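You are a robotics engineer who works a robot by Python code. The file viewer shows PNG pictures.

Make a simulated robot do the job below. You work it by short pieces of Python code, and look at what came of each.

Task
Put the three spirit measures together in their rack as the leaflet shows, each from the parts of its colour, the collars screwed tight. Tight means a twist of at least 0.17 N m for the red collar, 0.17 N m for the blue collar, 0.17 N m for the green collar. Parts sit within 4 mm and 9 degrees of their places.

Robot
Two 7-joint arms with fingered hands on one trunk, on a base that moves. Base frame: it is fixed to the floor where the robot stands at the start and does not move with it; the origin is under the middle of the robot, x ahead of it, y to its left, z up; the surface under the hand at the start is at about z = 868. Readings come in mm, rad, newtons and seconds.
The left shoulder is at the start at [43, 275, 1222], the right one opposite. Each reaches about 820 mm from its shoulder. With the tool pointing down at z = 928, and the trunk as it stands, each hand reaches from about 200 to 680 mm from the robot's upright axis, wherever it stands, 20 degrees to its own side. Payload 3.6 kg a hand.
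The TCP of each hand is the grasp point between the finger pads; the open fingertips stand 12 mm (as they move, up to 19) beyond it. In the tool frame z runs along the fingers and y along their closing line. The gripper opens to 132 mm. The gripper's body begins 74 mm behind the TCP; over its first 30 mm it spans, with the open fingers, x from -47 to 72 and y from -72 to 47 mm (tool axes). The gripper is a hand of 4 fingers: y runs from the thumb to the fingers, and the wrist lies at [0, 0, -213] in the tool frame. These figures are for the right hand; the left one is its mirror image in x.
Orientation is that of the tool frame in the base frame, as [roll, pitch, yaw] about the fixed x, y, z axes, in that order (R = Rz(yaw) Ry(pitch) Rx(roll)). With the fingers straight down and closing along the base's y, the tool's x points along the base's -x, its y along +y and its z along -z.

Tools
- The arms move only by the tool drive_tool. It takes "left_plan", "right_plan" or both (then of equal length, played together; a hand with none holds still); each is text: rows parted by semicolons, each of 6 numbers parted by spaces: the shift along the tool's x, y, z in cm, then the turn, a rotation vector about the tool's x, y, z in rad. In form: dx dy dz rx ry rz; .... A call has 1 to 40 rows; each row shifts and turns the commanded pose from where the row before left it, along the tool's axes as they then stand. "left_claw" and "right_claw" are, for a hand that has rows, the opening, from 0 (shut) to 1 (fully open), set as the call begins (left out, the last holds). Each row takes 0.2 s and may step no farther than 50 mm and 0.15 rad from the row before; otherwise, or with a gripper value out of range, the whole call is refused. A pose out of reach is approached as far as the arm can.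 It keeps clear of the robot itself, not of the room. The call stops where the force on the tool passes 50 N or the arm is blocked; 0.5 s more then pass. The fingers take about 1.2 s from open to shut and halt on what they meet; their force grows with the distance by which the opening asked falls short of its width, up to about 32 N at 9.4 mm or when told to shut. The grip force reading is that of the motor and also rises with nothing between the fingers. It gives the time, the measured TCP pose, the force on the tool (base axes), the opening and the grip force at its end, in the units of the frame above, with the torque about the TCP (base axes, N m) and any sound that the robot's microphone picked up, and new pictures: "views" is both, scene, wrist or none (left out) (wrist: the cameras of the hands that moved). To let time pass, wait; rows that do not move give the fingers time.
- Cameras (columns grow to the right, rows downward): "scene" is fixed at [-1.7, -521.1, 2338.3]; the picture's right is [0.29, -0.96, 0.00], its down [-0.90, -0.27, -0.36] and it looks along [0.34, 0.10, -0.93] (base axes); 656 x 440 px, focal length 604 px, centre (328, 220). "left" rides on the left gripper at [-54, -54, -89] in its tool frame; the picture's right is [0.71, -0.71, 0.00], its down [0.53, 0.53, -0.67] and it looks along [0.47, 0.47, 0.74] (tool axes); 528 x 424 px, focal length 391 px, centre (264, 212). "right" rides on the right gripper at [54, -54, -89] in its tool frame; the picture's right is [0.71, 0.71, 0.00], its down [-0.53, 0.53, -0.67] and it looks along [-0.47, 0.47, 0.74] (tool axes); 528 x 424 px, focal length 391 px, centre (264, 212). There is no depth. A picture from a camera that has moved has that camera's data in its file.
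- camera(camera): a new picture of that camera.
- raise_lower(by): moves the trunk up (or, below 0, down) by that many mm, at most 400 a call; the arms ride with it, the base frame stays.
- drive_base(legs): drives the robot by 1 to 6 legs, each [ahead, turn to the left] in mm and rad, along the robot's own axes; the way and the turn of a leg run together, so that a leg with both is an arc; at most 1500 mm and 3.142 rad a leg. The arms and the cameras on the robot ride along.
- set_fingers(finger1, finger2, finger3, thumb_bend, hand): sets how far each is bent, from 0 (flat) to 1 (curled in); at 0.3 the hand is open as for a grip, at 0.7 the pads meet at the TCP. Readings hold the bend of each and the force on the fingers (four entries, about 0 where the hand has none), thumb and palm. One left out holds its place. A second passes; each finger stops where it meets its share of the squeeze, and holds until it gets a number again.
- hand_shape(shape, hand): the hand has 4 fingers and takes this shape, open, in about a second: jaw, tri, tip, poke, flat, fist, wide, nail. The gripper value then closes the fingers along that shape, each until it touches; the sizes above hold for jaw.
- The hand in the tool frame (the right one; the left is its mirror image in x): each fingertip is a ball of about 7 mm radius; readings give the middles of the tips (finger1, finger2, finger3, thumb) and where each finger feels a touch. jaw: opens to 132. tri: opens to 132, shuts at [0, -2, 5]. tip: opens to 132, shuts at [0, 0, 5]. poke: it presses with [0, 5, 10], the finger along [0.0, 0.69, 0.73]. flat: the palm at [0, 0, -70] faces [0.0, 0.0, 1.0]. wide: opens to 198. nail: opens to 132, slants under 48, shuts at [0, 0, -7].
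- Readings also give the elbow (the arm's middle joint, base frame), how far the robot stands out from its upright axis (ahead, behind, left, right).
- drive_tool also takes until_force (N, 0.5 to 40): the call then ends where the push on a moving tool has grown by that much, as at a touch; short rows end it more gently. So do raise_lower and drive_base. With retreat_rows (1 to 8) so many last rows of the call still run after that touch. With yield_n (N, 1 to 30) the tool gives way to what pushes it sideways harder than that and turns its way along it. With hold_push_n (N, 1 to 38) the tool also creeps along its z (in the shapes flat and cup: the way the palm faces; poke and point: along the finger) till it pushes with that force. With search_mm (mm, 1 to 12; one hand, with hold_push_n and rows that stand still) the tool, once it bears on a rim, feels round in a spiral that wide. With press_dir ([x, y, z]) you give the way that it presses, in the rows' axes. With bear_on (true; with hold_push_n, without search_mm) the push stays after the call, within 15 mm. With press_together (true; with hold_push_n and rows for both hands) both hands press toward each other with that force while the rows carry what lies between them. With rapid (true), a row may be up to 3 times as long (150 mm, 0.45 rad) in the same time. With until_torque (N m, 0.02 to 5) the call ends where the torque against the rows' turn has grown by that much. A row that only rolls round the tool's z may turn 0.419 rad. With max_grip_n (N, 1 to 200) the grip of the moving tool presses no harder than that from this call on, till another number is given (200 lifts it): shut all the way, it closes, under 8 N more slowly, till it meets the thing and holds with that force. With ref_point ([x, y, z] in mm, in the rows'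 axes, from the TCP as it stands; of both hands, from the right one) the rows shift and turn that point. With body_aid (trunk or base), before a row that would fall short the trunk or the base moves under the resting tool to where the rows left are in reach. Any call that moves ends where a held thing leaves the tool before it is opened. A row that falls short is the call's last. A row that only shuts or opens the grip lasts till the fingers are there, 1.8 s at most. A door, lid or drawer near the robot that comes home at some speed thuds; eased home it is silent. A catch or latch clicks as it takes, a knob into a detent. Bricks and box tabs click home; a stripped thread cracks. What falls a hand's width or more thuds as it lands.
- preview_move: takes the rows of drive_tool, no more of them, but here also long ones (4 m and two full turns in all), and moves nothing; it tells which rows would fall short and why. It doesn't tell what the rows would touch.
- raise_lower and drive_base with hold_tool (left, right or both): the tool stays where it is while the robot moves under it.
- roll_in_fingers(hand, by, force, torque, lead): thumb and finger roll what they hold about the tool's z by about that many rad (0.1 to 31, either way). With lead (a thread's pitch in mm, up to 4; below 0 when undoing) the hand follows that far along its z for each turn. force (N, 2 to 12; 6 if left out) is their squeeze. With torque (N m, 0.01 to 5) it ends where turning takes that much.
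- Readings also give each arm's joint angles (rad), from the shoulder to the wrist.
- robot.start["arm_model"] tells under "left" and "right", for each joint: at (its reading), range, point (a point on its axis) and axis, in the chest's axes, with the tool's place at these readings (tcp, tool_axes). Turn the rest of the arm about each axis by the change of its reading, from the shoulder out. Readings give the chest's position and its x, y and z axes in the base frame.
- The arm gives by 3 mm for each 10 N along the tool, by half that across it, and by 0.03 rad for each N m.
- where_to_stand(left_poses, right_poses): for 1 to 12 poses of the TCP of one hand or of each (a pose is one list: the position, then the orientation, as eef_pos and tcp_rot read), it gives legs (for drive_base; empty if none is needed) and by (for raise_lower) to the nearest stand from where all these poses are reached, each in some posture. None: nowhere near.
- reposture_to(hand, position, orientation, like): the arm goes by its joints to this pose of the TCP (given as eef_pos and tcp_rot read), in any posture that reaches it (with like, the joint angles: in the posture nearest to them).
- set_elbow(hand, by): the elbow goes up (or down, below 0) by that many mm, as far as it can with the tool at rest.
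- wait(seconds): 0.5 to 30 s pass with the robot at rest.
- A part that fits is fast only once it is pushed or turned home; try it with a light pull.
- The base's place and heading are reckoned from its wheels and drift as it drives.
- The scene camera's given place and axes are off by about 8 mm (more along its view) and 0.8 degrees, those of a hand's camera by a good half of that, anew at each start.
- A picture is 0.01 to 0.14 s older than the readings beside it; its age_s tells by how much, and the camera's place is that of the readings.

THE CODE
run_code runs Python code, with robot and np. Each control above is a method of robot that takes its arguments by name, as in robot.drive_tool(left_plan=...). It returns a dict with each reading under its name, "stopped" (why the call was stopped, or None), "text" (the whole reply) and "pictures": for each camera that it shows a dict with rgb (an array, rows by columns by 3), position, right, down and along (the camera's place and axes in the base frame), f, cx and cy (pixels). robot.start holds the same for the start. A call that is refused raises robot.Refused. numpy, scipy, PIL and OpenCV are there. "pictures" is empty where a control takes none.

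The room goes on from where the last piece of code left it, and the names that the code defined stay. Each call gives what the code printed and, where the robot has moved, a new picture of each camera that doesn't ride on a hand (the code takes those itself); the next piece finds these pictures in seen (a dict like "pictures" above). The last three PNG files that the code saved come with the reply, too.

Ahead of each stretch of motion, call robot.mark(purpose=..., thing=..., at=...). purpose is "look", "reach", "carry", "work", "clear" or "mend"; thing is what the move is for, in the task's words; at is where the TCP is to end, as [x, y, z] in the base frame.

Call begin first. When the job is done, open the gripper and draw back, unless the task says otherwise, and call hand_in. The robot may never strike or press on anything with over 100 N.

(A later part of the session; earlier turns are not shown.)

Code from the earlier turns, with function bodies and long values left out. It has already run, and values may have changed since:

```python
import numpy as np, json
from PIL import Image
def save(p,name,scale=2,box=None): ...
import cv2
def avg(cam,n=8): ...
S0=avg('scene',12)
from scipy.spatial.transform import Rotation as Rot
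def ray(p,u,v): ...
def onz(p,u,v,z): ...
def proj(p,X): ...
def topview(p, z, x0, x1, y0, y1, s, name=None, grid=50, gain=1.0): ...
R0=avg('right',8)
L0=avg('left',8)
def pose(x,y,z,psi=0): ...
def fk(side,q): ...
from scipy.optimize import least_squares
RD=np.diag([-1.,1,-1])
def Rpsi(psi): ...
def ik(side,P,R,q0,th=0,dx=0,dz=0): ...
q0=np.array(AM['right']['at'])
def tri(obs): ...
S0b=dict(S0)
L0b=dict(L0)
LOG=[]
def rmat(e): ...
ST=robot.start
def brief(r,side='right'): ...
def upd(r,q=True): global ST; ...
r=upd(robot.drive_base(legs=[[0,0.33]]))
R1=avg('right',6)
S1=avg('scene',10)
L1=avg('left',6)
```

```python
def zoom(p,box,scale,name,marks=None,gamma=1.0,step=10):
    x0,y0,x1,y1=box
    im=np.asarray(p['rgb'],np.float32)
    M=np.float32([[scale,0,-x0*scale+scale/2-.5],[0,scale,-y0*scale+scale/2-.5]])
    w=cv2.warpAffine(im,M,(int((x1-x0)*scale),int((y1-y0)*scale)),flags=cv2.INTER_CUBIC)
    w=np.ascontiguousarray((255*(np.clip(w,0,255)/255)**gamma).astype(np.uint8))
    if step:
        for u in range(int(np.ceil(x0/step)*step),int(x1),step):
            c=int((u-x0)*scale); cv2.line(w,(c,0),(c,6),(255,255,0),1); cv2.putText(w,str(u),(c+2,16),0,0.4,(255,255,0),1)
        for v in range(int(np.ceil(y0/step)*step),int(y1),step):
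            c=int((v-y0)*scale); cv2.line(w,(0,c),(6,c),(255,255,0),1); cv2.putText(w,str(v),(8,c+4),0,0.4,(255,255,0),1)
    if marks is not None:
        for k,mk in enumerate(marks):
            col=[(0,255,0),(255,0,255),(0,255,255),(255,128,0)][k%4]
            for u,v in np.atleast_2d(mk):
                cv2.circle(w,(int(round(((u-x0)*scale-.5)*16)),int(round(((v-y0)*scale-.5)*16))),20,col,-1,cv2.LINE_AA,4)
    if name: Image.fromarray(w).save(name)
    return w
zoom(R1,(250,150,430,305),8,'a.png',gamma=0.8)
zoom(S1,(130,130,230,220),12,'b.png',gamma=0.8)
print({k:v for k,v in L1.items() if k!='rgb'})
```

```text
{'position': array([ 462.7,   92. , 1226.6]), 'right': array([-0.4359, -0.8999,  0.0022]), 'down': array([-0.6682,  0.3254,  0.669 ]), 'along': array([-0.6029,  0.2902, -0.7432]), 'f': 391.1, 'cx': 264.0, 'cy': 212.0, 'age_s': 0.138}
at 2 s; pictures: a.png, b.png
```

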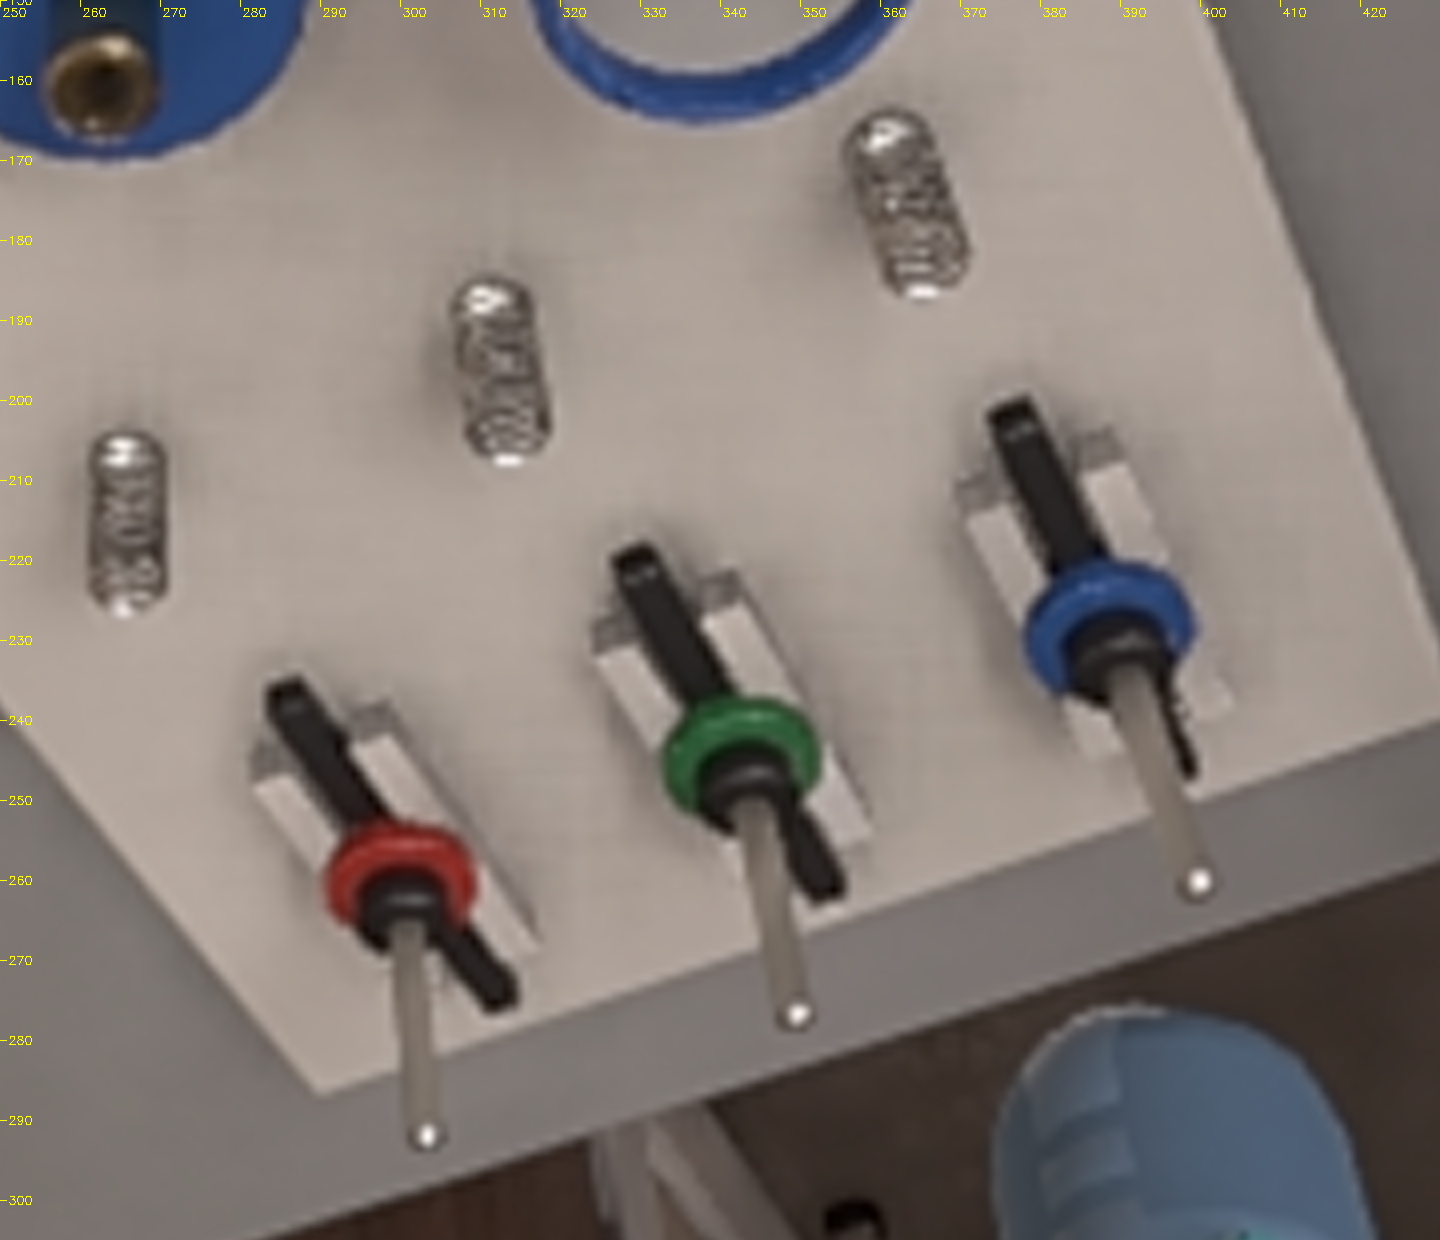

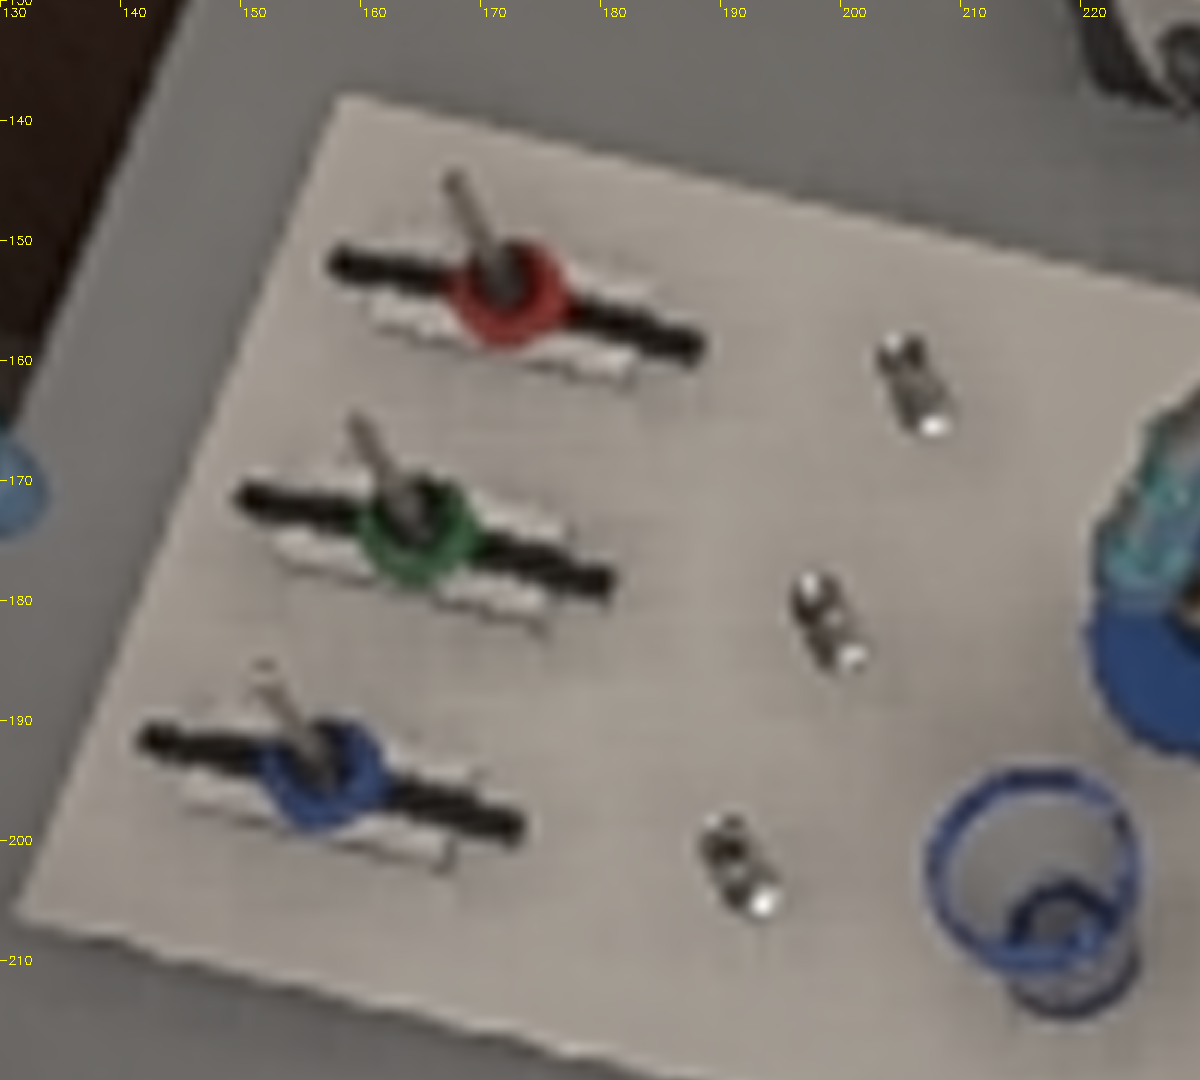

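```python
def px(box,s,x,y): return box[0]+x/s, box[1]+y/s
A=(250,150);B=(130,130)
pairs={'red tip':((427,1133),(455,180)),'green tip':((797,1012),(357,422)),'blue tip':((1198,880),(262,668)),
'red disc':((402,880),(508,293)),'green disc':((742,760),(418,530)),'blue disc':((1111,630),(322,773)),
'mat far left':((320,1096),(341,93)),'red bar R':((286,695),(703,350)),'blue bar R':((1012,415),(525,830)),'spring far top':((128,592),(895,352)),'spring far bot':((128,455),(932,420))}
for k,(a,b) in pairs.items():
    X,e=tri([(R1,*px(A,8,*a)),(S1,*px(B,12,*b))]); print(k,X.round(1),e, 'on868',onz(R1,*px(A,8,*a),868).round(1),onz(S1,*px(B,12,*b),868).round(1))
print(tri([(R1,1081/2.5,596/2.5),(S1,*px(B,12,15,917)),(L0,490/3,268/3)]))
print(onz(R1,1081/2.5,596/2.5,868),onz(S1,*px(B,12,15,917),868),onz(L0,490/3,268/3,868))
print(tri([(R1,*px(A,8,1198,880)),(L0,100+312/8,248/8)]))
```

```text
red tip [589.1  92.4 930.6] [array([-2.4,  1.6]), array([-0.3,  1.3])] on868 [612.8 170.9 868. ] [619.4 120.2 868. ]
green tip [528.9  90.  930.4] [array([-2.2,  2. ]), array([-0.1,  1.4])] on868 [540. 167. 868.] [556.3 118.3 868. ]
blue tip [468.9  86.2 931.4] [array([-2.3,  2.6]), array([0.2, 1.5])] on868 [467.4 162.8 868. ] [494.  115.5 868. ]
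red disc [588.8  92.9 878.6] [array([-1.7,  1.3]), array([-0.2,  1. ])] on868 [589.8 103.1 868. ] [596.1  97.9 868. ]
green disc [528.3  89.2 879.6] [array([-1.5,  1.5]), array([0., 1.])] on868 [528.1 100.  868. ] [535.3  95.1 868. ]
blue disc [468.1  86.9 879.5] [array([-1.3,  1.8]), array([0.2, 1. ])] on868 [466.1  97.  868. ] [474.3  93.1 868. ]
mat far left [629.5 153.2 867.9] [array([-1.7,  1.1]), array([-0.3,  1. ])] on868 [626.2 152.  868. ] [632.8 153.6 868. ]
red bar R [589.3  46.8 875.9] [array([-1.7,  1.3]), array([-0.1,  1. ])] on868 [589.4  53.2 868. ] [595.3  50.4 868. ]
blue bar R [469.9  41.  875.5] [array([-1.1,  1.6]), array([0.2, 0.8])] on868 [468.4  46.2 868. ] [474.4  45.2 868. ]
spring far top [593.5  -1.4 895.3] [array([-1.6,  1.1]), array([-0.2,  0.8])] on868 [602.4  21.3 868. ] [607.2   8.7 868. ]
spring far bot [590.1  -7.1 872.3] [array([-1.1,  0.9]), array([-0.1,  0.6])] on868 [590.   -4.3 868. ] [593.6  -5.3 868. ]
(array([422.52645699, 141.19382859, 866.07566163]), [array([-2.4,  0.7]), array([1.3, 0.9]), array([-0.4,  4.6])])
[419.69126376 139.04096416 868.        ] [423.28293092 144.39593384 868.        ] [425.2361333  136.02622887 868.        ]
(array([468.51783414,  78.12332395, 935.05097556]), [array([-2.8,  0.7]), array([3.6, 3.4])])
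at 2 s; pictures: none, as the robot has not moved
```

```python
# nominal mount
def mount(side):
    sx=1 if side=='right' else -1
    t=np.radians(41.85); h=np.sqrt(.5)
    al=np.array([-sx*h*np.sin(t),h*np.sin(t),np.cos(t)]); dn=np.array([-sx*h*np.cos(t),h*np.cos(t),-np.sin(t)])
    rt=np.cross(dn,al)
    return np.array([sx*54.,-54,-89]),np.stack([rt,dn,al],1)
def toolpose(p,side='right'):
    Rc=np.stack([p['right'],p['down'],p['along']],1); U,_,Vt=np.linalg.svd(Rc); Rc=U@Vt
    t,Rm=mount(side); R=Rc@Rm.T; return np.array(p['position'])-R@t,R
def now(side='right'):
    return toolpose(robot.camera(camera=side)['pictures'][side],side)
def eul(R):
    e=Rot.from_matrix(R@RD.T).as_euler('xyz'); 
    if e[2]<-1.0: e[2]+=2*np.pi
    return e
from scipy.interpolate import CubicSpline, PchipInterpolator
def rows_from(poses):
    out=[]
    for (p0,R0_),(p1,R1_) in zip(poses[:-1],poses[1:]):
        d=R0_.T@(p1-p0)/10; rv=Rot.from_matrix(R0_.T@R1_).as_rotvec()
        out.append(' '.join('%.4f'%v for v in d)+' '+' '.join('%.5f'%v for v in rv))
    return '; '.join(out)
def mkpath(p0,R0_,wps,step=42,astep=0.13,n=None,tilt=(0,0)):
    # wps: list of (x,y,z,psi); smooth curve, eased at both ends
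    e0=eul(R0_); K=np.array([np.r_[p0,e0[2]]]+[list(w) for w in wps],float)
    seg=np.maximum(np.linalg.norm(np.diff(K[:,:3],axis=0),axis=1)/step,np.abs(np.diff(K[:,3]))/astep); seg=np.maximum(seg,1e-3)
    s=np.r_[0,np.cumsum(seg)]; f=PchipInterpolator(s,K)
    ss=np.linspace(0,s[-1],400); D=f(ss)
    c=np.r_[0,np.cumsum(np.maximum(np.linalg.norm(np.diff(D[:,:3],axis=0),axis=1)/step,np.abs(np.diff(D[:,3]))/astep)+1e-9)]
    N=n or int(np.ceil(c[-1]))+(1 if c[-1]>1.5 else 0); N=max(N,1)
    w=np.ones(N)
    if N>2: w[0]=.55; w[-1]=.45
    t=np.r_[0,np.cumsum(w)]/w.sum(); Q=f(np.interp(t*c[-1],c,ss))
    poses=[(p0,R0_)]
    for k in range(1,N+1):
        a=min(1,t[k]*1.5); tl=e0[:2]*(1-a)+np.array(tilt)*a
        poses.append((Q[k,:3],Rot.from_euler('xyz',[tl[0],tl[1],Q[k,3]]).as_matrix()@RD))
    return poses
V=[]
def snap(tag,n=4,side='right'):
    p=avg(side,n); p['tag']=tag; p['tp'],p['tR']=toolpose(p,side); p['st']={k:v for k,v in ST.items() if k not in('pictures','text','arm_model')}; p['side']=side
    V.append(p); print('view',len(V)-1,tag,'tool',p['tp'].round(2),eul(p['tR']).round(4)); return p
for p,tag in((R0,'start'),(R1,'turned')):
    p['tag']=tag; p['tp'],p['tR']=toolpose(p); p['side']='right'; V.append(p); print(p['tp'],eul(p['tR']))
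pr,Rr=now(); pl,Rl=now('left'); print(pl,eul(Rl))
PR=mkpath(pr,Rr,[(545,-70,1085,0.95)],n=8); PL=mkpath(pl,Rl,[(290,350,1137,eul(Rl)[2])],n=8)
print(robot.preview_move(left_plan=rows_from(PL),right_plan=rows_from(PR))['text'])
robot.mark(purpose='reach',thing='red stem',at=[589,93,900])
r=upd(robot.drive_tool(left_plan=rows_from(PL),right_plan=rows_from(PR)))
p=snap('approach1'); save(p,'r.png',2.5); print(r['right_joint angles'],r['chest position'])
```

```text
[ 398.26743155 -347.44372969 1132.95373548] [-8.71197977e-05  7.70125758e-04 -6.66843358e-04]
[ 490.44851752 -214.97701096 1133.51670293] [0.00072649 0.00041776 0.33266947]
[ 393.6839048   125.21210178 1137.7927092 ] [1.98507752e-04 3.36084799e-03 3.34289797e-01]
every row is in reach
left fingertips at the last pose, as now bent (base frame): [[359.0, 375.0, 1132.0], [266.0, 420.0, 1131.0], [221.0, 327.0, 1131.0], [314.0, 282.0, 1131.0]]
right fingertips at the last pose, as now bent (base frame): [[503.0, -130.0, 1082.0], [486.0, -30.0, 1081.0], [587.0, -13.0, 1081.0], [604.0, -114.0, 1081.0]]
t 4.8 stop None | pos [545.5, -70.8, 1088.4] tilt [-0.0056  0.    ] psi 0.9476 | F [-0.3, -0.1, 0.4] T [0.0, -0.01, -0.02] w 131.7 gf 0.1
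view 2 approach1 tool [ 544.01  -70.71 1088.49] [-4.90e-03 -9.00e-04  9.47e-01]
[1.464, 0.953, -1.079, 1.592, -1.482, 1.751, 1.913] [4.2, -15.5, 1198.6]
at 5 s; pictures: scene, r.png
```

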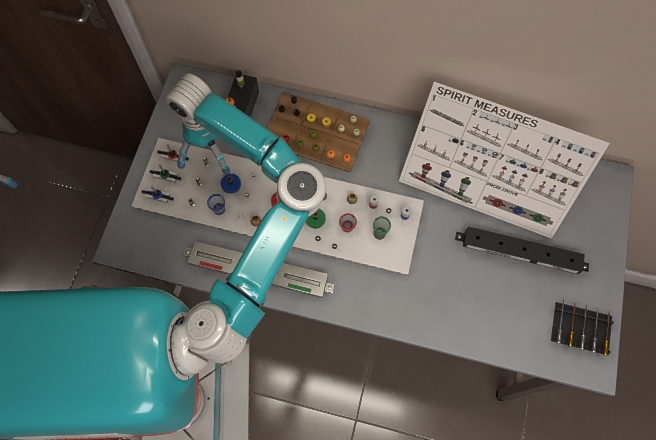

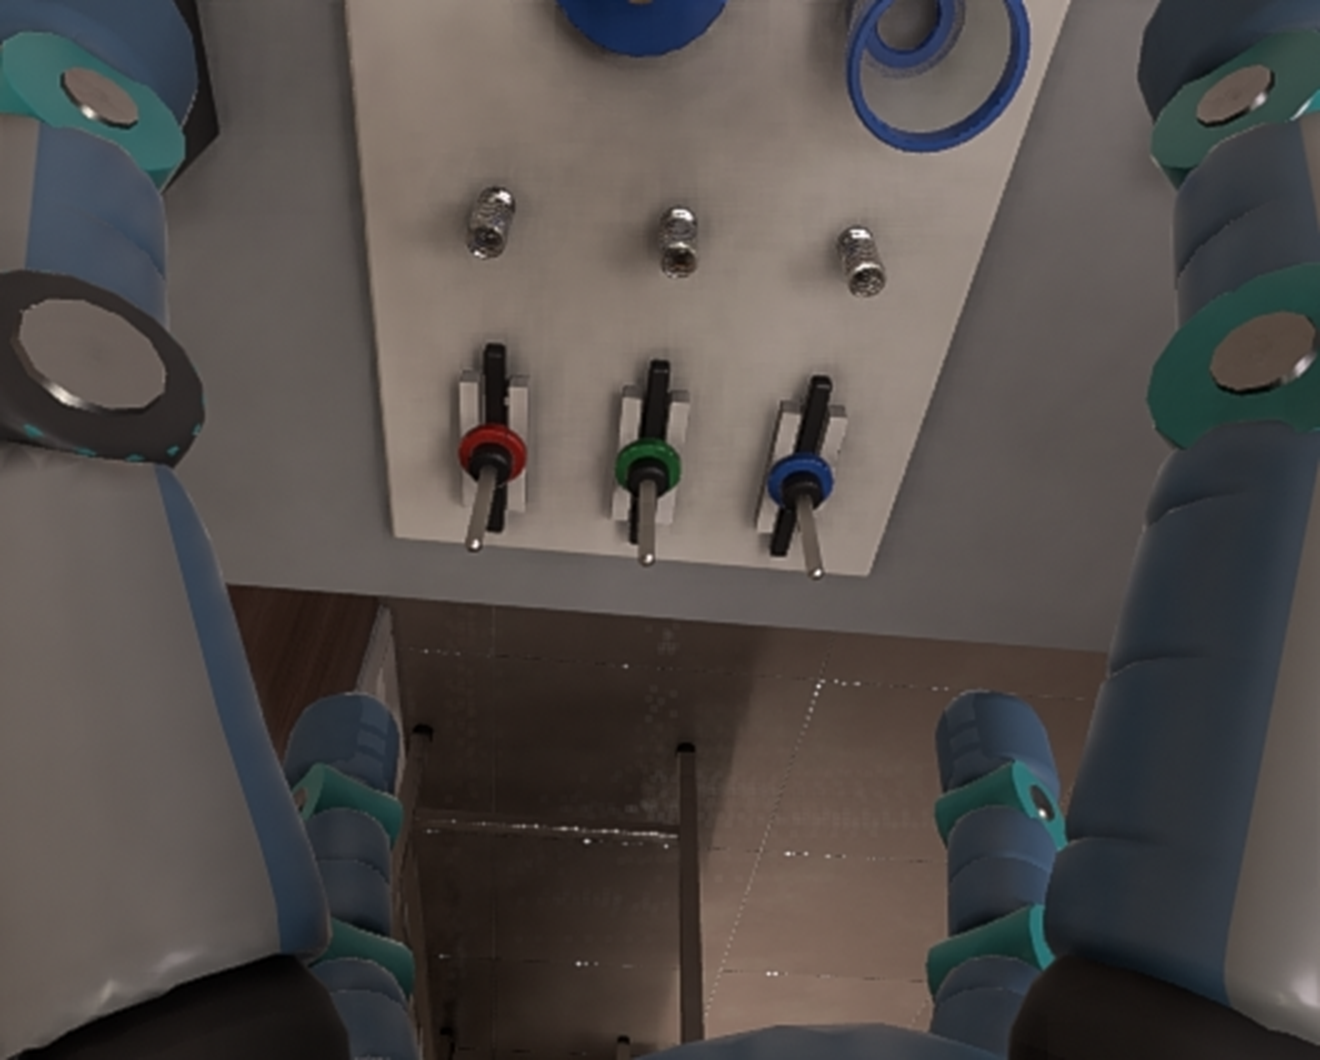

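```python
def go(wps,claw=None,step=42,astep=0.13,n=None,check=True,**kw):
    p0,R0_=now(); P=mkpath(p0,R0_,wps,step,astep,n); rows=rows_from(P)
    if check:
        t=robot.preview_move(right_plan=rows)['text']
        if not t.startswith('every row'): print(t); raise RuntimeError('not in reach')
    a=dict(right_plan=rows,**kw)
    if claw is not None: a['right_claw']=claw
    return upd(robot.drive_tool(**a))
go([(575,35,1020,1.65)]); p=snap('approach2'); save(p,'a.png',2.5)
go([(588,88,965,2.39)]); p=snap('approach3'); save(p,'b.png',2.5); print(ST['right_joint angles'],ST['chest position'])
```

```text
t 6.6 stop None | pos [575.2, 34.5, 1019.3] tilt [0.0046 0.002 ] psi 1.6546 | F [-0.7, 0.6, -0.4] T [0.01, 0.0, -0.03] w 131.7 gf 0.1
view 3 approach2 tool [ 574.62   35.19 1018.74] [5.600e-03 1.100e-03 1.654e+00]
t 8.4 stop None | pos [588.9, 86.7, 965.3] tilt [-0.0016 -0.003 ] psi 2.3896 | F [0.1, -0.2, 0.4] T [-0.03, 0.01, 0.01] w 131.7 gf 0.0
view 4 approach3 tool [586.91  89.2  964.39] [ 1.100e-03 -6.200e-03  2.389e+00]
[1.489, 0.337, -1.237, 0.794, -1.646, 1.532, 0.25] [4.5, -15.3, 1198.6]
at 8 s; pictures: scene, a.png, b.png
```

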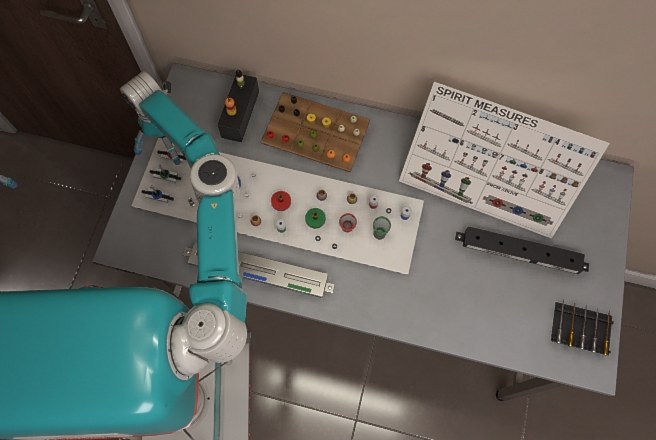

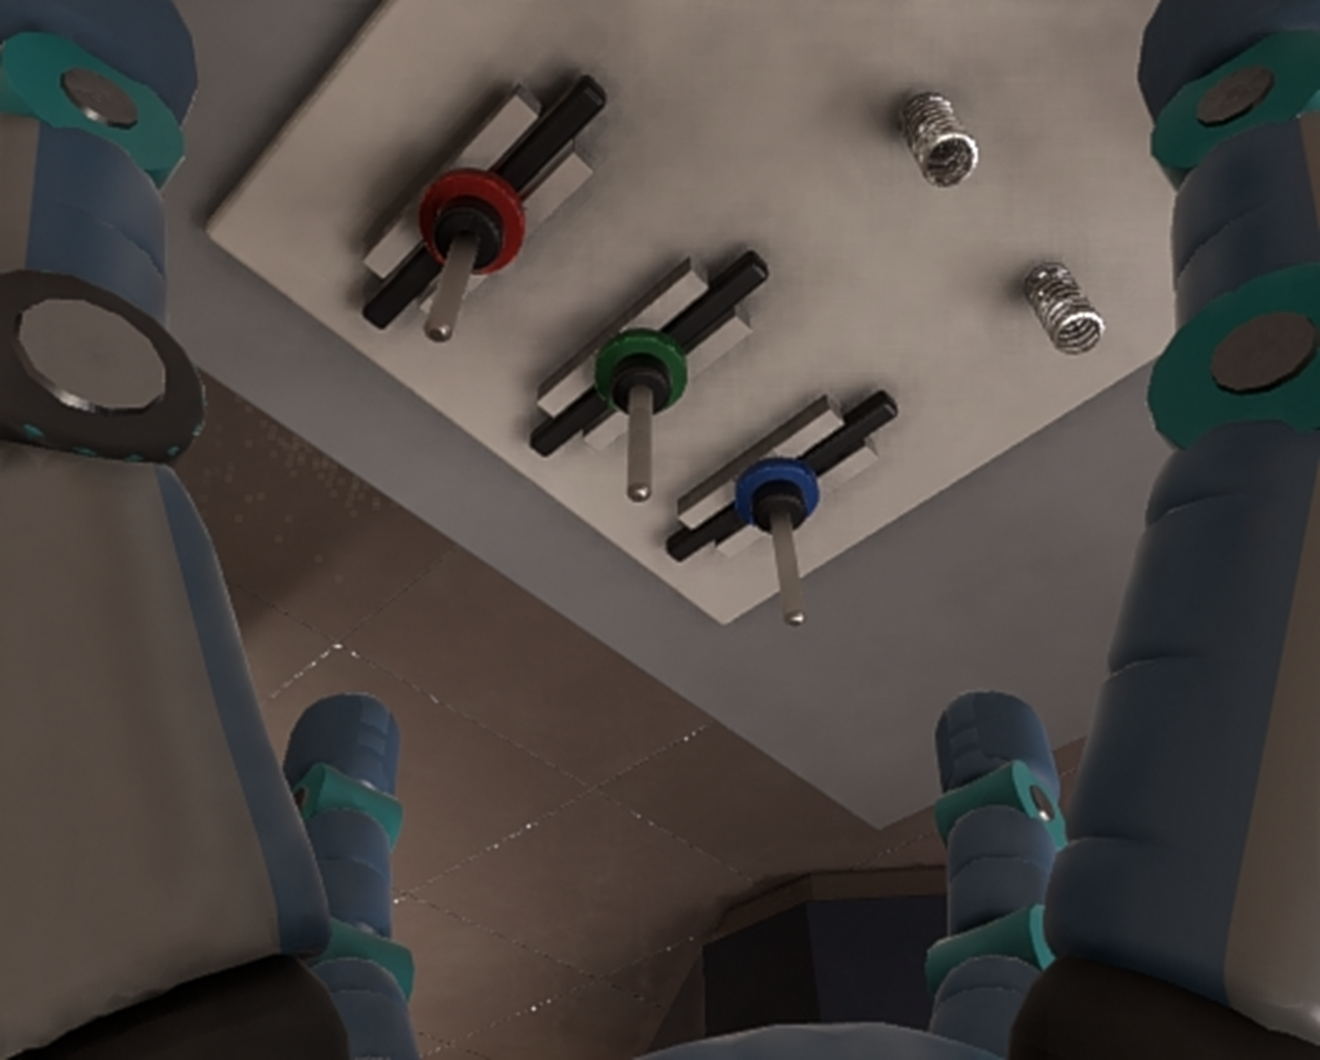

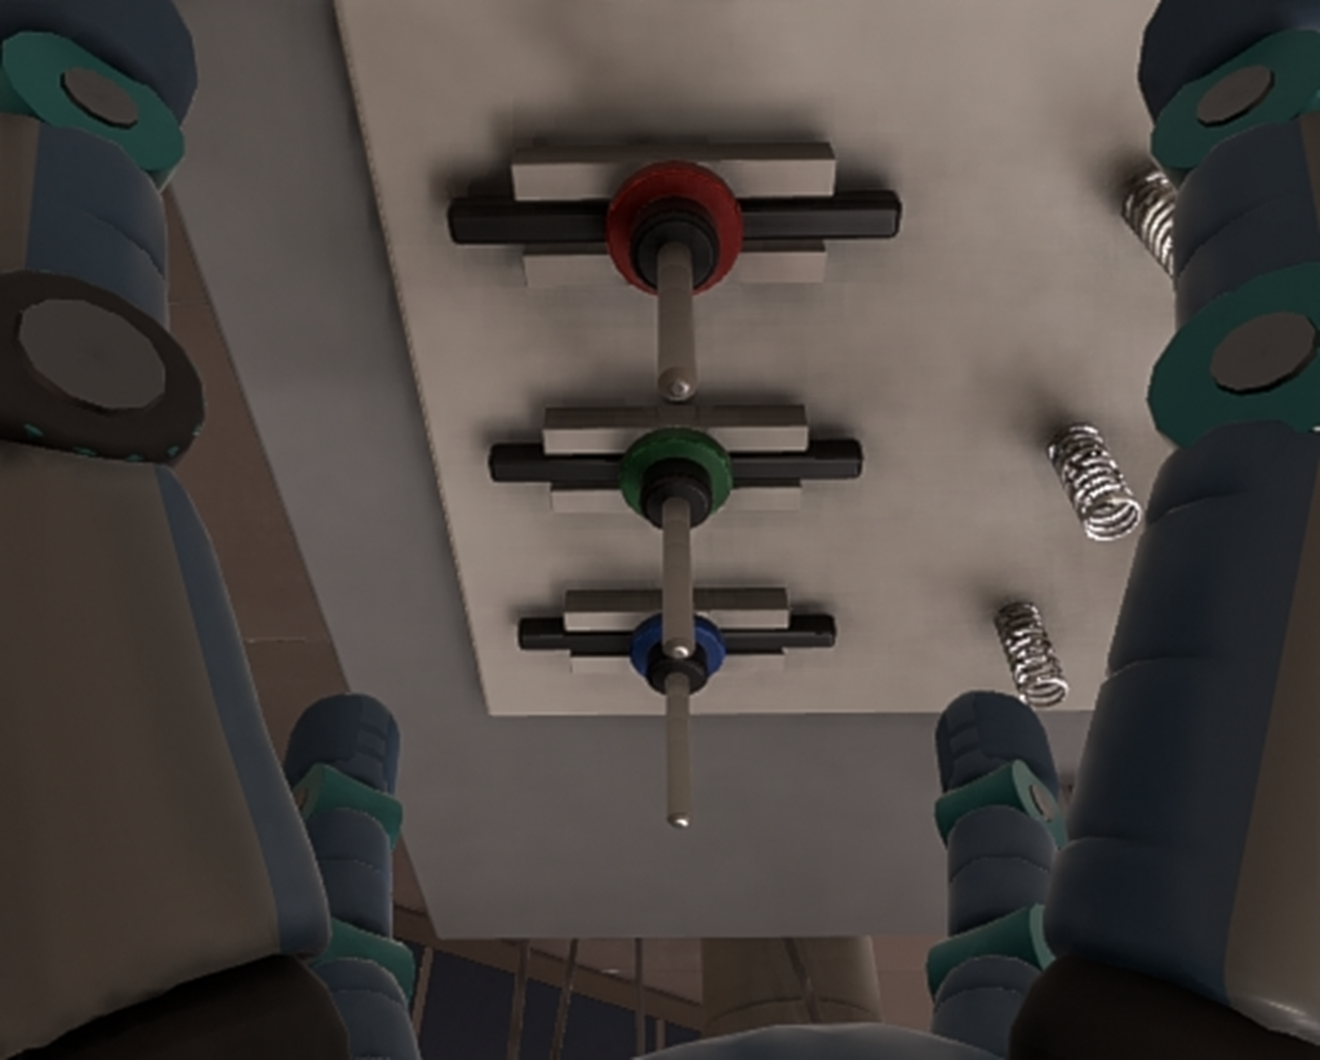

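```python
MT,MR=mount('right')
def campose(v,cal,dv=None):
    tp,tR=v['tp'],v['tR']
    if dv is not None: tp=tp+dv[:3]; tR=Rot.from_rotvec(dv[3:]/1000).as_matrix()@tR
    Rc=tR@MR@Rot.from_rotvec(np.array(cal[3:6])/1000).as_matrix()
    return dict(position=tp+tR@(MT+cal[:3]),right=Rc[:,0],down=Rc[:,1],along=Rc[:,2],f=v['f'],cx=v['cx'],cy=v['cy'],rgb=v['rgb'])
obs={1:dict(rt=(758.4,729),gt=(874,691),bt=(999.4,650),mf=(725,717.5),mn=(1081,596)),
2:dict(rt=(474,543),gt=(647,557),bt=(816,571),mf=(393,537),mn=(869,575)),
3:dict(rt=(439,329),gt=(639,490),bt=(794,617),mf=(207,232),mn=(724,625),tc=(879,829)),
4:dict(rt=(677,383),gt=(678,649),bt=(679,819),mn=(489,715),tc=(439,939))}
names=['rt','gt','bt','mf','mn','tc']; X0=np.array([[589,92,931],[529,90,931],[469,86,931],[629,153,868],[422,141,868],[250,180,865.]])
def res(x):
    cal=x[:6]; X=x[6:24].reshape(-1,3); dv=x[24:].reshape(-1,6); r=[cal[:3]/4,cal[3:]/8,(dv[:,:3]/0.5).ravel(),(dv[:,3:]/1.0).ravel()]
    for k,(vi,o) in enumerate(obs.items()):
        c=campose(V[vi],cal,dv[k])
        for n_,uv in o.items(): r.append((proj(c,X[names.index(n_)])-np.array(uv)/2.5)/0.4)
    return np.concatenate(r)
s=least_squares(res,np.r_[np.zeros(6),X0.ravel(),np.zeros(24)])
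np.set_printoptions(suppress=True,linewidth=160)
print(s.x[:6].round(2)); print(s.x[6:24].reshape(-1,3).round(2)); print(s.x[24:].reshape(-1,6).round(2)); print(s.fun[30:].round(1), s.cost)
print(np.sqrt(np.diag(np.linalg.inv(s.jac.T@s.jac)))[:12].round(2))
CAL=s.x[:6].copy(); DV0=s.x[24:].reshape(-1,6)
zoom(V[4],(170,50,370,170),7,'a.png',gamma=0.7)
zoom(V[3],(135,20,255,145),9,'b.png',gamma=0.7)
```

```text
[-1.06  1.22 -0.03  4.56  0.86 -3.49]
[[582.7   86.48 932.07]
 [523.83  83.45 931.66]
 [464.74  80.53 931.18]
 [622.39 143.78 872.98]
 [418.39 135.7  868.44]
 [252.13 171.36 860.01]]
[[-0.1  -0.17 -0.03 -0.05  0.05  0.14]
 [ 0.08  0.35 -0.17 -0.08  0.03 -0.14]
 [ 0.02 -0.15  0.29  0.13 -0.06 -0.  ]
 [-0.01 -0.03 -0.09 -0.05  0.03  0.04]]
[ 0.3 -0.3 -0.2 -0.2 -0.3 -0.4 -0.8  0.8  1.  -0.1  0.1  0.2 -0.2  0.4 -0.4  0.4  1.2 -0.5 -0.9 -0.4 -0.3 -0.2  0.4  0.8  0.7 -0.4 -0.3 -0.  -0.4 -0.5 -0.1
  0.4  0.1  0.1  0.2 -0.6 -0.5  0.3  0.1  0.6  0.2 -0.3] 5.750454486697197
[1.43 1.41 4.   3.47 3.74 4.31 0.95 1.06 4.28 0.79 0.86 4.25]
at 8 s; pictures: a.png, b.png
```

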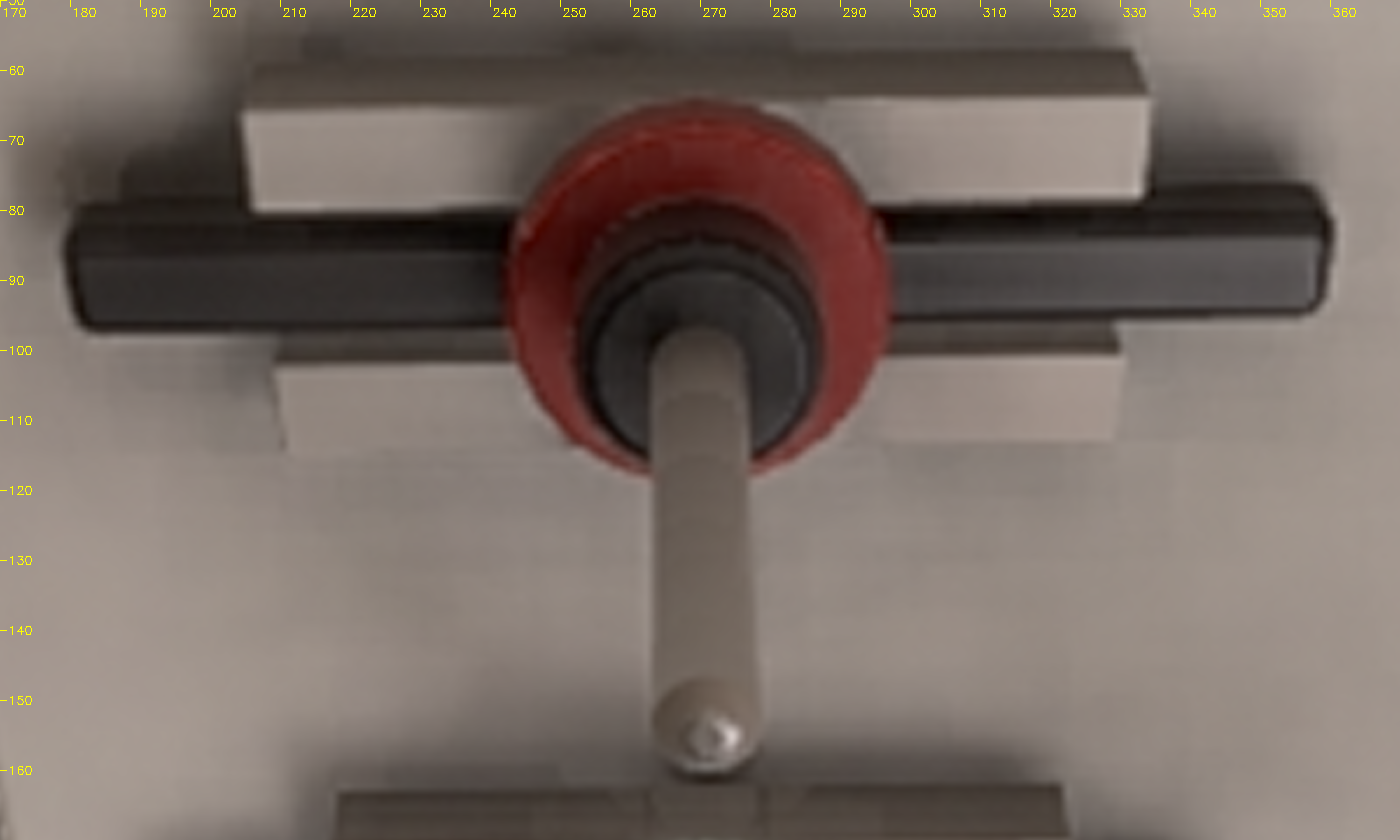

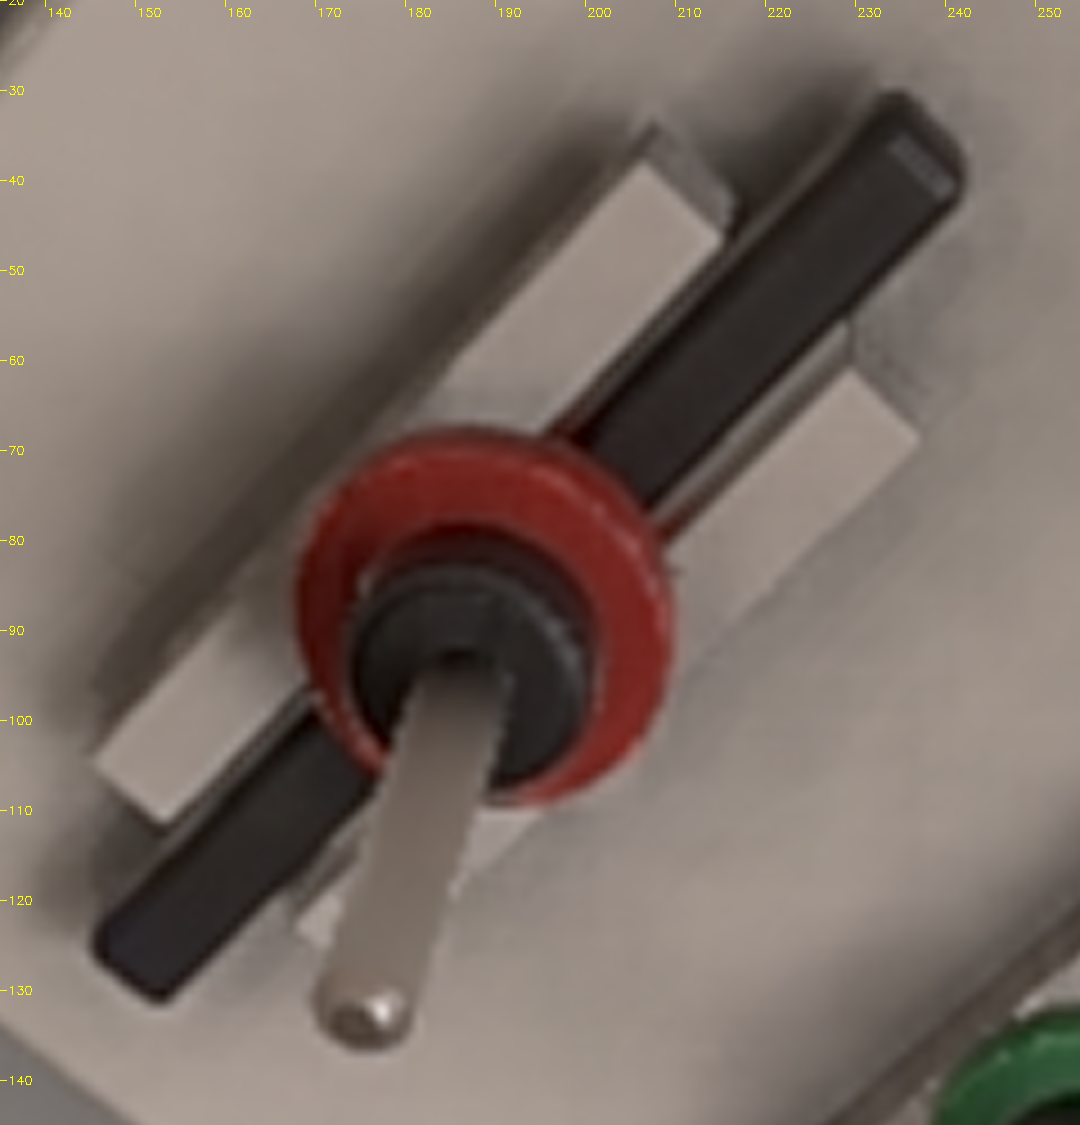

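```python
from scipy.ndimage import map_coordinates, gaussian_filter1d
def line(a,b,n,m=0.08):
    t=np.linspace(m,1-m,n)[:,None]; a=np.array(a,float);b=np.array(b,float); P=a+(b-a)*t; return P,P+(b-a)/np.linalg.norm(b-a)*0.1
def arc(c,r,cam,a0,a1,n):
    # angle 0 = side facing away from camera
    d=np.array(c[:2])-cam['position'][:2]; a=np.arctan2(d[1],d[0])+np.radians(np.linspace(a0,a1,n))
    f=lambda a:np.stack([c[0]+r*np.cos(a),c[1]+r*np.sin(a),np.full(n,c[2])],1)
    return f(a),f(a+0.01)
def sil(c,r,z0,z1,cam,sgn,n,r1=None):
    d=np.array(c[:2])-cam['position'][:2]; D=np.linalg.norm(d); r1=r if r1 is None else r1
    a=np.arctan2(d[1],d[0])+sgn*(np.pi/2+np.arcsin(min(1,r/D)))
    return line([c[0]+r*np.cos(a),c[1]+r*np.sin(a),z0],[c[0]+r1*np.cos(a),c[1]+r1*np.sin(a),z1],n,0)
def findedge(img,uv,nr,rng,chan=None,pol=0,thr=3):
    ts=np.arange(-rng-1,rng+1.01,0.2); C=uv[:,None,:]+ts[None,:,None]*nr[:,None,:]
    tg=np.stack([-nr[:,1],nr[:,0]],1)
    prof=np.stack([np.mean([map_coordinates(img[...,k],[C[...,1]+o*tg[:,None,1]-.5,C[...,0]+o*tg[:,None,0]-.5],order=1,mode='nearest') for o in(-.7,0,.7)],0) for k in range(3)],-1)
    g=gaussian_filter1d(prof,2.5,axis=1,order=1)*5
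    if chan is None: G=np.linalg.norm(g,axis=-1)/1.73
    else:
        G=g@np.array(chan,float); G=np.abs(G) if pol==0 else G*pol
    pk=np.zeros_like(G,bool); pk[:,1:-1]=(G[:,1:-1]>=G[:,:-2])&(G[:,1:-1]>G[:,2:]); pk[:,np.abs(ts)>rng]=False
    sc=np.where(pk,G*np.exp(-.5*(ts/(rng*.8))**2),-1); i=np.clip(sc.argmax(1),1,len(ts)-2); k=np.arange(len(uv))
    a,b,c=G[k,i-1],G[k,i],G[k,i+1]; off=ts[i]+0.2*0.5*(a-c)/(a-2*b+c-1e-9)
    ok=(sc[k,i]>0)&(b>thr)&(uv[:,0]>3)&(uv[:,1]>3)&(uv[:,0]<img.shape[1]-3)&(uv[:,1]<img.shape[0]-3)
    return uv+off[:,None]*nr,ok
def efit(par,pri,feats,camf,rngs=(3,2,1.2),sig=0.3,extra=None,verbose=True):
    # par: dict name->value; pri: name->(mean,sigma); feats: list of (view, fn(par,cam)->(P,P2), opts)
    keys=list(par); sh=[np.shape(par[k]) for k in keys]
    pack=lambda d:np.concatenate([np.ravel(d[k]) for k in keys]).astype(float)
    def unpack(x):
        d={};i=0
        for k,s_ in zip(keys,sh):
            n=int(np.prod(s_)); d[k]=x[i:i+n].reshape(s_) if s_ else x[i]; i+=n
        return d
    x=pack(par); vs=sorted({f[0] for f in feats})
    for rng in rngs:
        d=unpack(x); cams={v:camf(d,v) for v in vs}; M=[]
        for v,fn,o in feats:
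            c=cams[v]; P,P2=fn(d,c); uv=proj(c,P); t=proj(c,P2)-uv; t/=np.linalg.norm(t,axis=1)[:,None]; nr=np.stack([-t[:,1],t[:,0]],1)
            e,ok=findedge(np.asarray(c['rgb'],float),uv,nr,rng,o.get('chan'),o.get('pol',0),o.get('thr',3))
            if 'mask' in o: ok&=o['mask'](uv)
            M.append((e,nr,ok))
        def rs(x,split=False):
            d=unpack(x); cams={v:camf(d,v) for v in vs}; r=[]
            for (v,fn,o),(e,nr,ok) in zip(feats,M):
                r.append((((proj(cams[v],fn(d,cams[v])[0])-e)*nr).sum(1))[ok])
            if split: return r
            r=np.concatenate(r)/sig; r=np.sign(r)*np.sqrt(2*np.log1p(r*r/2))
            rp=[np.ravel((np.array(d[k])-m)/s_) for k,(m,s_) in pri.items()]
            if extra: rp.append(extra(d,cams))
            return np.concatenate([r]+rp)
        s=least_squares(rs,x,x_scale='jac',max_nfev=25); x=s.x
    d=unpack(x); r=rs(x,True); allr=np.concatenate(r)
    try: sd=unpack(np.sqrt(np.diag(np.linalg.inv(s.jac.T@s.jac))))
    except Exception: sd=None
    if verbose: print('n',len(allr),'med|r|',np.median(np.abs(allr)).round(3),'rms',allr.std().round(3),'cost',round(s.cost,1))
    info=dict(sd=sd,r=r,marks={v:[np.concatenate([proj(camf(d,v),fn(d,camf(d,v))[0]) for vv,fn,o in feats if vv==v]),np.concatenate([m[0][m[2]] for m,f in zip(M,feats) if f[0]==v])] for v in vs})
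    return d,info
def L2W(c,g,a,b,z): # a along the bar (+y), b across (+x)
    return [c[0]+b*np.cos(g)-a*np.sin(g),c[1]+b*np.sin(g)+a*np.cos(g),z]
c4=campose(V[4],CAL,DV0[3]); c3=campose(V[3],CAL,DV0[2])
for a,b in [((243,112),(95,765)),((1150,96),(647,158)),((1143,199),(722,238)),((252,212),(160,822)),((1125,353),(850,370)),((1113,438),(920,440)),((277,363),(297,925))]:
    print(tri([(c4,*px((170,50),7,*a)),(c3,*px((135,20),9,*b))]))
```

```text
(array([592.83744785, 116.24440318, 879.44023273]), [array([-0.2,  0.5]), array([-0.1, -0.4])])
(array([596.00854071,  58.20290051, 878.22844503]), [array([ 0.2, -0.4]), array([0.1, 0.4])])
(array([589.67856902,  57.77955252, 879.17663818]), [array([ 0.2, -0.5]), array([0.1, 0.4])])
(array([587.06320792, 115.76347173, 880.57998349]), [array([ 0.1, -0.2]), array([0. , 0.2])])
(array([578.52760232,  57.34042647, 878.76103042]), [array([-0.,  0.]), array([-0., -0.])])
(array([572.06834505,  57.13083994, 878.37649814]), [array([ 0.1, -0.1]), array([0. , 0.1])])
(array([575.52020411, 115.11474733, 879.21026633]), [array([-0.3,  0.5]), array([-0.1, -0.4])])
at 8 s; pictures: none, as the robot has not moved
```

```python
par=dict(cal=CAL.copy(),dv=DV0.copy(),g=0.05,rc=np.array([584.,86.6]),pitch=59.5,Lr=29.1,din=5.6,dout=11.9,zr=879.2,zm=869.,
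  s=np.array([[582.7,86.5],[523.8,83.5],[464.7,80.5]]),rs=2.9,ztip=930.,rd=11.8,zd=882.,mat=np.array([38.,-165.,57.]))
def railc(d,i): return np.array(L2W(d['rc'],d['g'],0,-i*d['pitch'],0))[:2]
feats=[]
def addrail(v,i,sg,which):
    def mk(a0,b0,a1,b1,n):
        return lambda d,c:line(L2W(railc(d,i),d['g'],a0*d['Lr'],sg*d[b0],d['zr']),L2W(railc(d,i),d['g'],a1*d['Lr'],sg*d[b1],d['zr']),n,0.15)
    for w in which:
        if w=='o':
            for a in(1,-1): feats.append((v,mk(a,'dout',a*.55,'dout',4),{}))
        if w=='i':
            for a in(1,-1): feats.append((v,mk(a,'din',a*.55,'din',4),{}))
        if w=='+': feats.append((v,mk(1,'din',1,'dout',3),{}))
        if w=='-': feats.append((v,mk(-1,'din',-1,'dout',3),{}))
for v in (1,2,3,4):
    for i in range(3):
        if v>1:
            addrail(v,i,1,'oi+-'); addrail(v,i,-1,'oi+-' if i==0 or v==2 else 'o-')
        else: addrail(v,i,1,'-'); addrail(v,i,-1,'-')
        for sg in(1,-1):
            feats.append((v,lambda d,c,i=i,sg=sg:sil(d['s'][i],d['rs'],897,924,c,sg,8),{}))
            feats.append((v,lambda d,c,i=i,sg=sg:arc([*d['s'][i],d['zd']],d['rd'],c,sg*55,sg*90,4),dict(chan=[[1,-.5,-.5],[-.5,1,-.5],[-.5,-.5,1]][i])))
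def matl(a0,b0,a1,b1,n):
    def f(d,c):
        m=d['mat']; g=lambda s_,k:(m[k] if isinstance(k,int) and s_ else k)
        A0=m[2] if a0=='L' else a0; A1=m[2] if a1=='L' else a1
        B0={'F':m[0],'N':m[1]}.get(b0,b0); B1={'F':m[0],'N':m[1]}.get(b1,b1)
        return line(L2W(d['rc'],d['g'],A0,B0,d['zm']),L2W(d['rc'],d['g'],A1,B1,d['zm']),n,0.03)
    return f
for v in(1,2,3): feats.append((v,matl('L',35,'L',-160,14),{}))
feats.append((4,matl('L',20,'L',-160,14),{}))
feats+=[(1,matl(50,'F',-330,'F',20),{}),(1,matl(50,'N',-270,'N',20),{}),(2,matl(50,'F',-150,'F',14),{}),(2,matl(50,'N',-140,'N',14),{}),(3,matl(50,'N',-100,'N',12),{}),(4,matl(50,'N',-50,'N',12),{})]
par['mat']=np.array([41.,-163.,55.5])
camf=lambda d,v:campose(V[v],d['cal'],d['dv'][v-1])
for st,sr in((0.6,1.2),(0.15,0.3)):
    pri=dict(cal=(0,np.array([4,4,0.3,8,8,8])),dv=(0,np.array([st]*3+[sr]*3)),ztip=(930,1),zd=(882,3))
    d,info=efit(par,pri,feats,camf,rngs=(3,2,1.2,1.2))
    for k in d: print(k,np.round(d[k],3).tolist(),'+-',np.round(np.ravel(info['sd'][k])[:6],2))
    if st==0.6: D1,I1=d,info; par=d
zoom(V[4],(150,40,400,380),4,'a.png',I1['marks'][4],0.7)
zoom(V[2],(130,100,400,250),5,'b.png',I1['marks'][2],0.7)
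```

```text
n 776 med|r| 0.134 rms 0.26 cost 180.8
cal [0.834, -0.83, -0.025, 5.758, 0.668, 2.186] +- [1.23 1.02 0.3  1.   3.46 3.85]
dv [[0.038, -0.423, -0.353, -1.641, -0.28, 0.878], [-0.071, 0.394, -0.389, -0.005, 0.246, -0.242], [-0.328, 0.066, 0.407, 0.165, 0.539, -1.345], [0.362, -0.036, 0.433, -0.568, 0.624, 0.685]] +- [0.55 0.53 0.46 0.91 0.94 0.74]
g 0.049 +- [0.01]
rc [583.675, 86.386] +- [0.88 0.95]
pitch 59.842 +- [0.24]
Lr 29.833 +- [0.12]
din 5.493 +- [0.03]
dout 12.363 +- [0.05]
zr 874.845 +- [1.08]
zm 864.996 +- [1.13]
s [[583.749, 86.429], [524.11, 83.535], [464.376, 80.613]] +- [0.88 0.95 0.74 0.73 0.65 0.6 ]
rs 2.935 +- [0.02]
ztip 930.0 +- [1.]
rd 12.635 +- [0.07]
zd 879.575 +- [1.08]
mat [43.843, -163.912, 58.836] +- [0.19 0.63 0.25]
n 776 med|r| 0.151 rms 0.265 cost 208.2
cal [1.083, -0.517, -0.035, 7.147, -0.639, 2.056] +- [0.48 0.4  0.3  0.76 1.37 1.45]
dv [[0.003, -0.336, -0.291, -0.818, -0.061, 0.235], [-0.023, 0.27, -0.154, 0.134, 0.076, -0.064], [-0.286, 0.171, 0.227, 0.045, 0.453, -0.381], [0.306, -0.105, 0.226, -0.108, 0.173, 0.208]] +- [0.15 0.14 0.13 0.27 0.29 0.26]
g 0.048 +- [0.]
rc [583.841, 86.243] +- [0.3  0.34]
pitch 59.825 +- [0.1]
Lr 29.841 +- [0.06]
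din 5.487 +- [0.03]
dout 12.35 +- [0.03]
zr 874.398 +- [0.5]
zm 864.281 +- [0.53]
s [[583.941, 86.219], [524.259, 83.411], [464.473, 80.522]] +- [0.29 0.34 0.24 0.26 0.21 0.2 ]
rs 2.936 +- [0.02]
ztip 930.0 +- [1.]
rd 12.687 +- [0.06]
zd 878.985 +- [0.52]
mat [44.068, -164.03, 59.002] +- [0.1  0.24 0.12]
at 8 s; pictures: a.png, b.png
```

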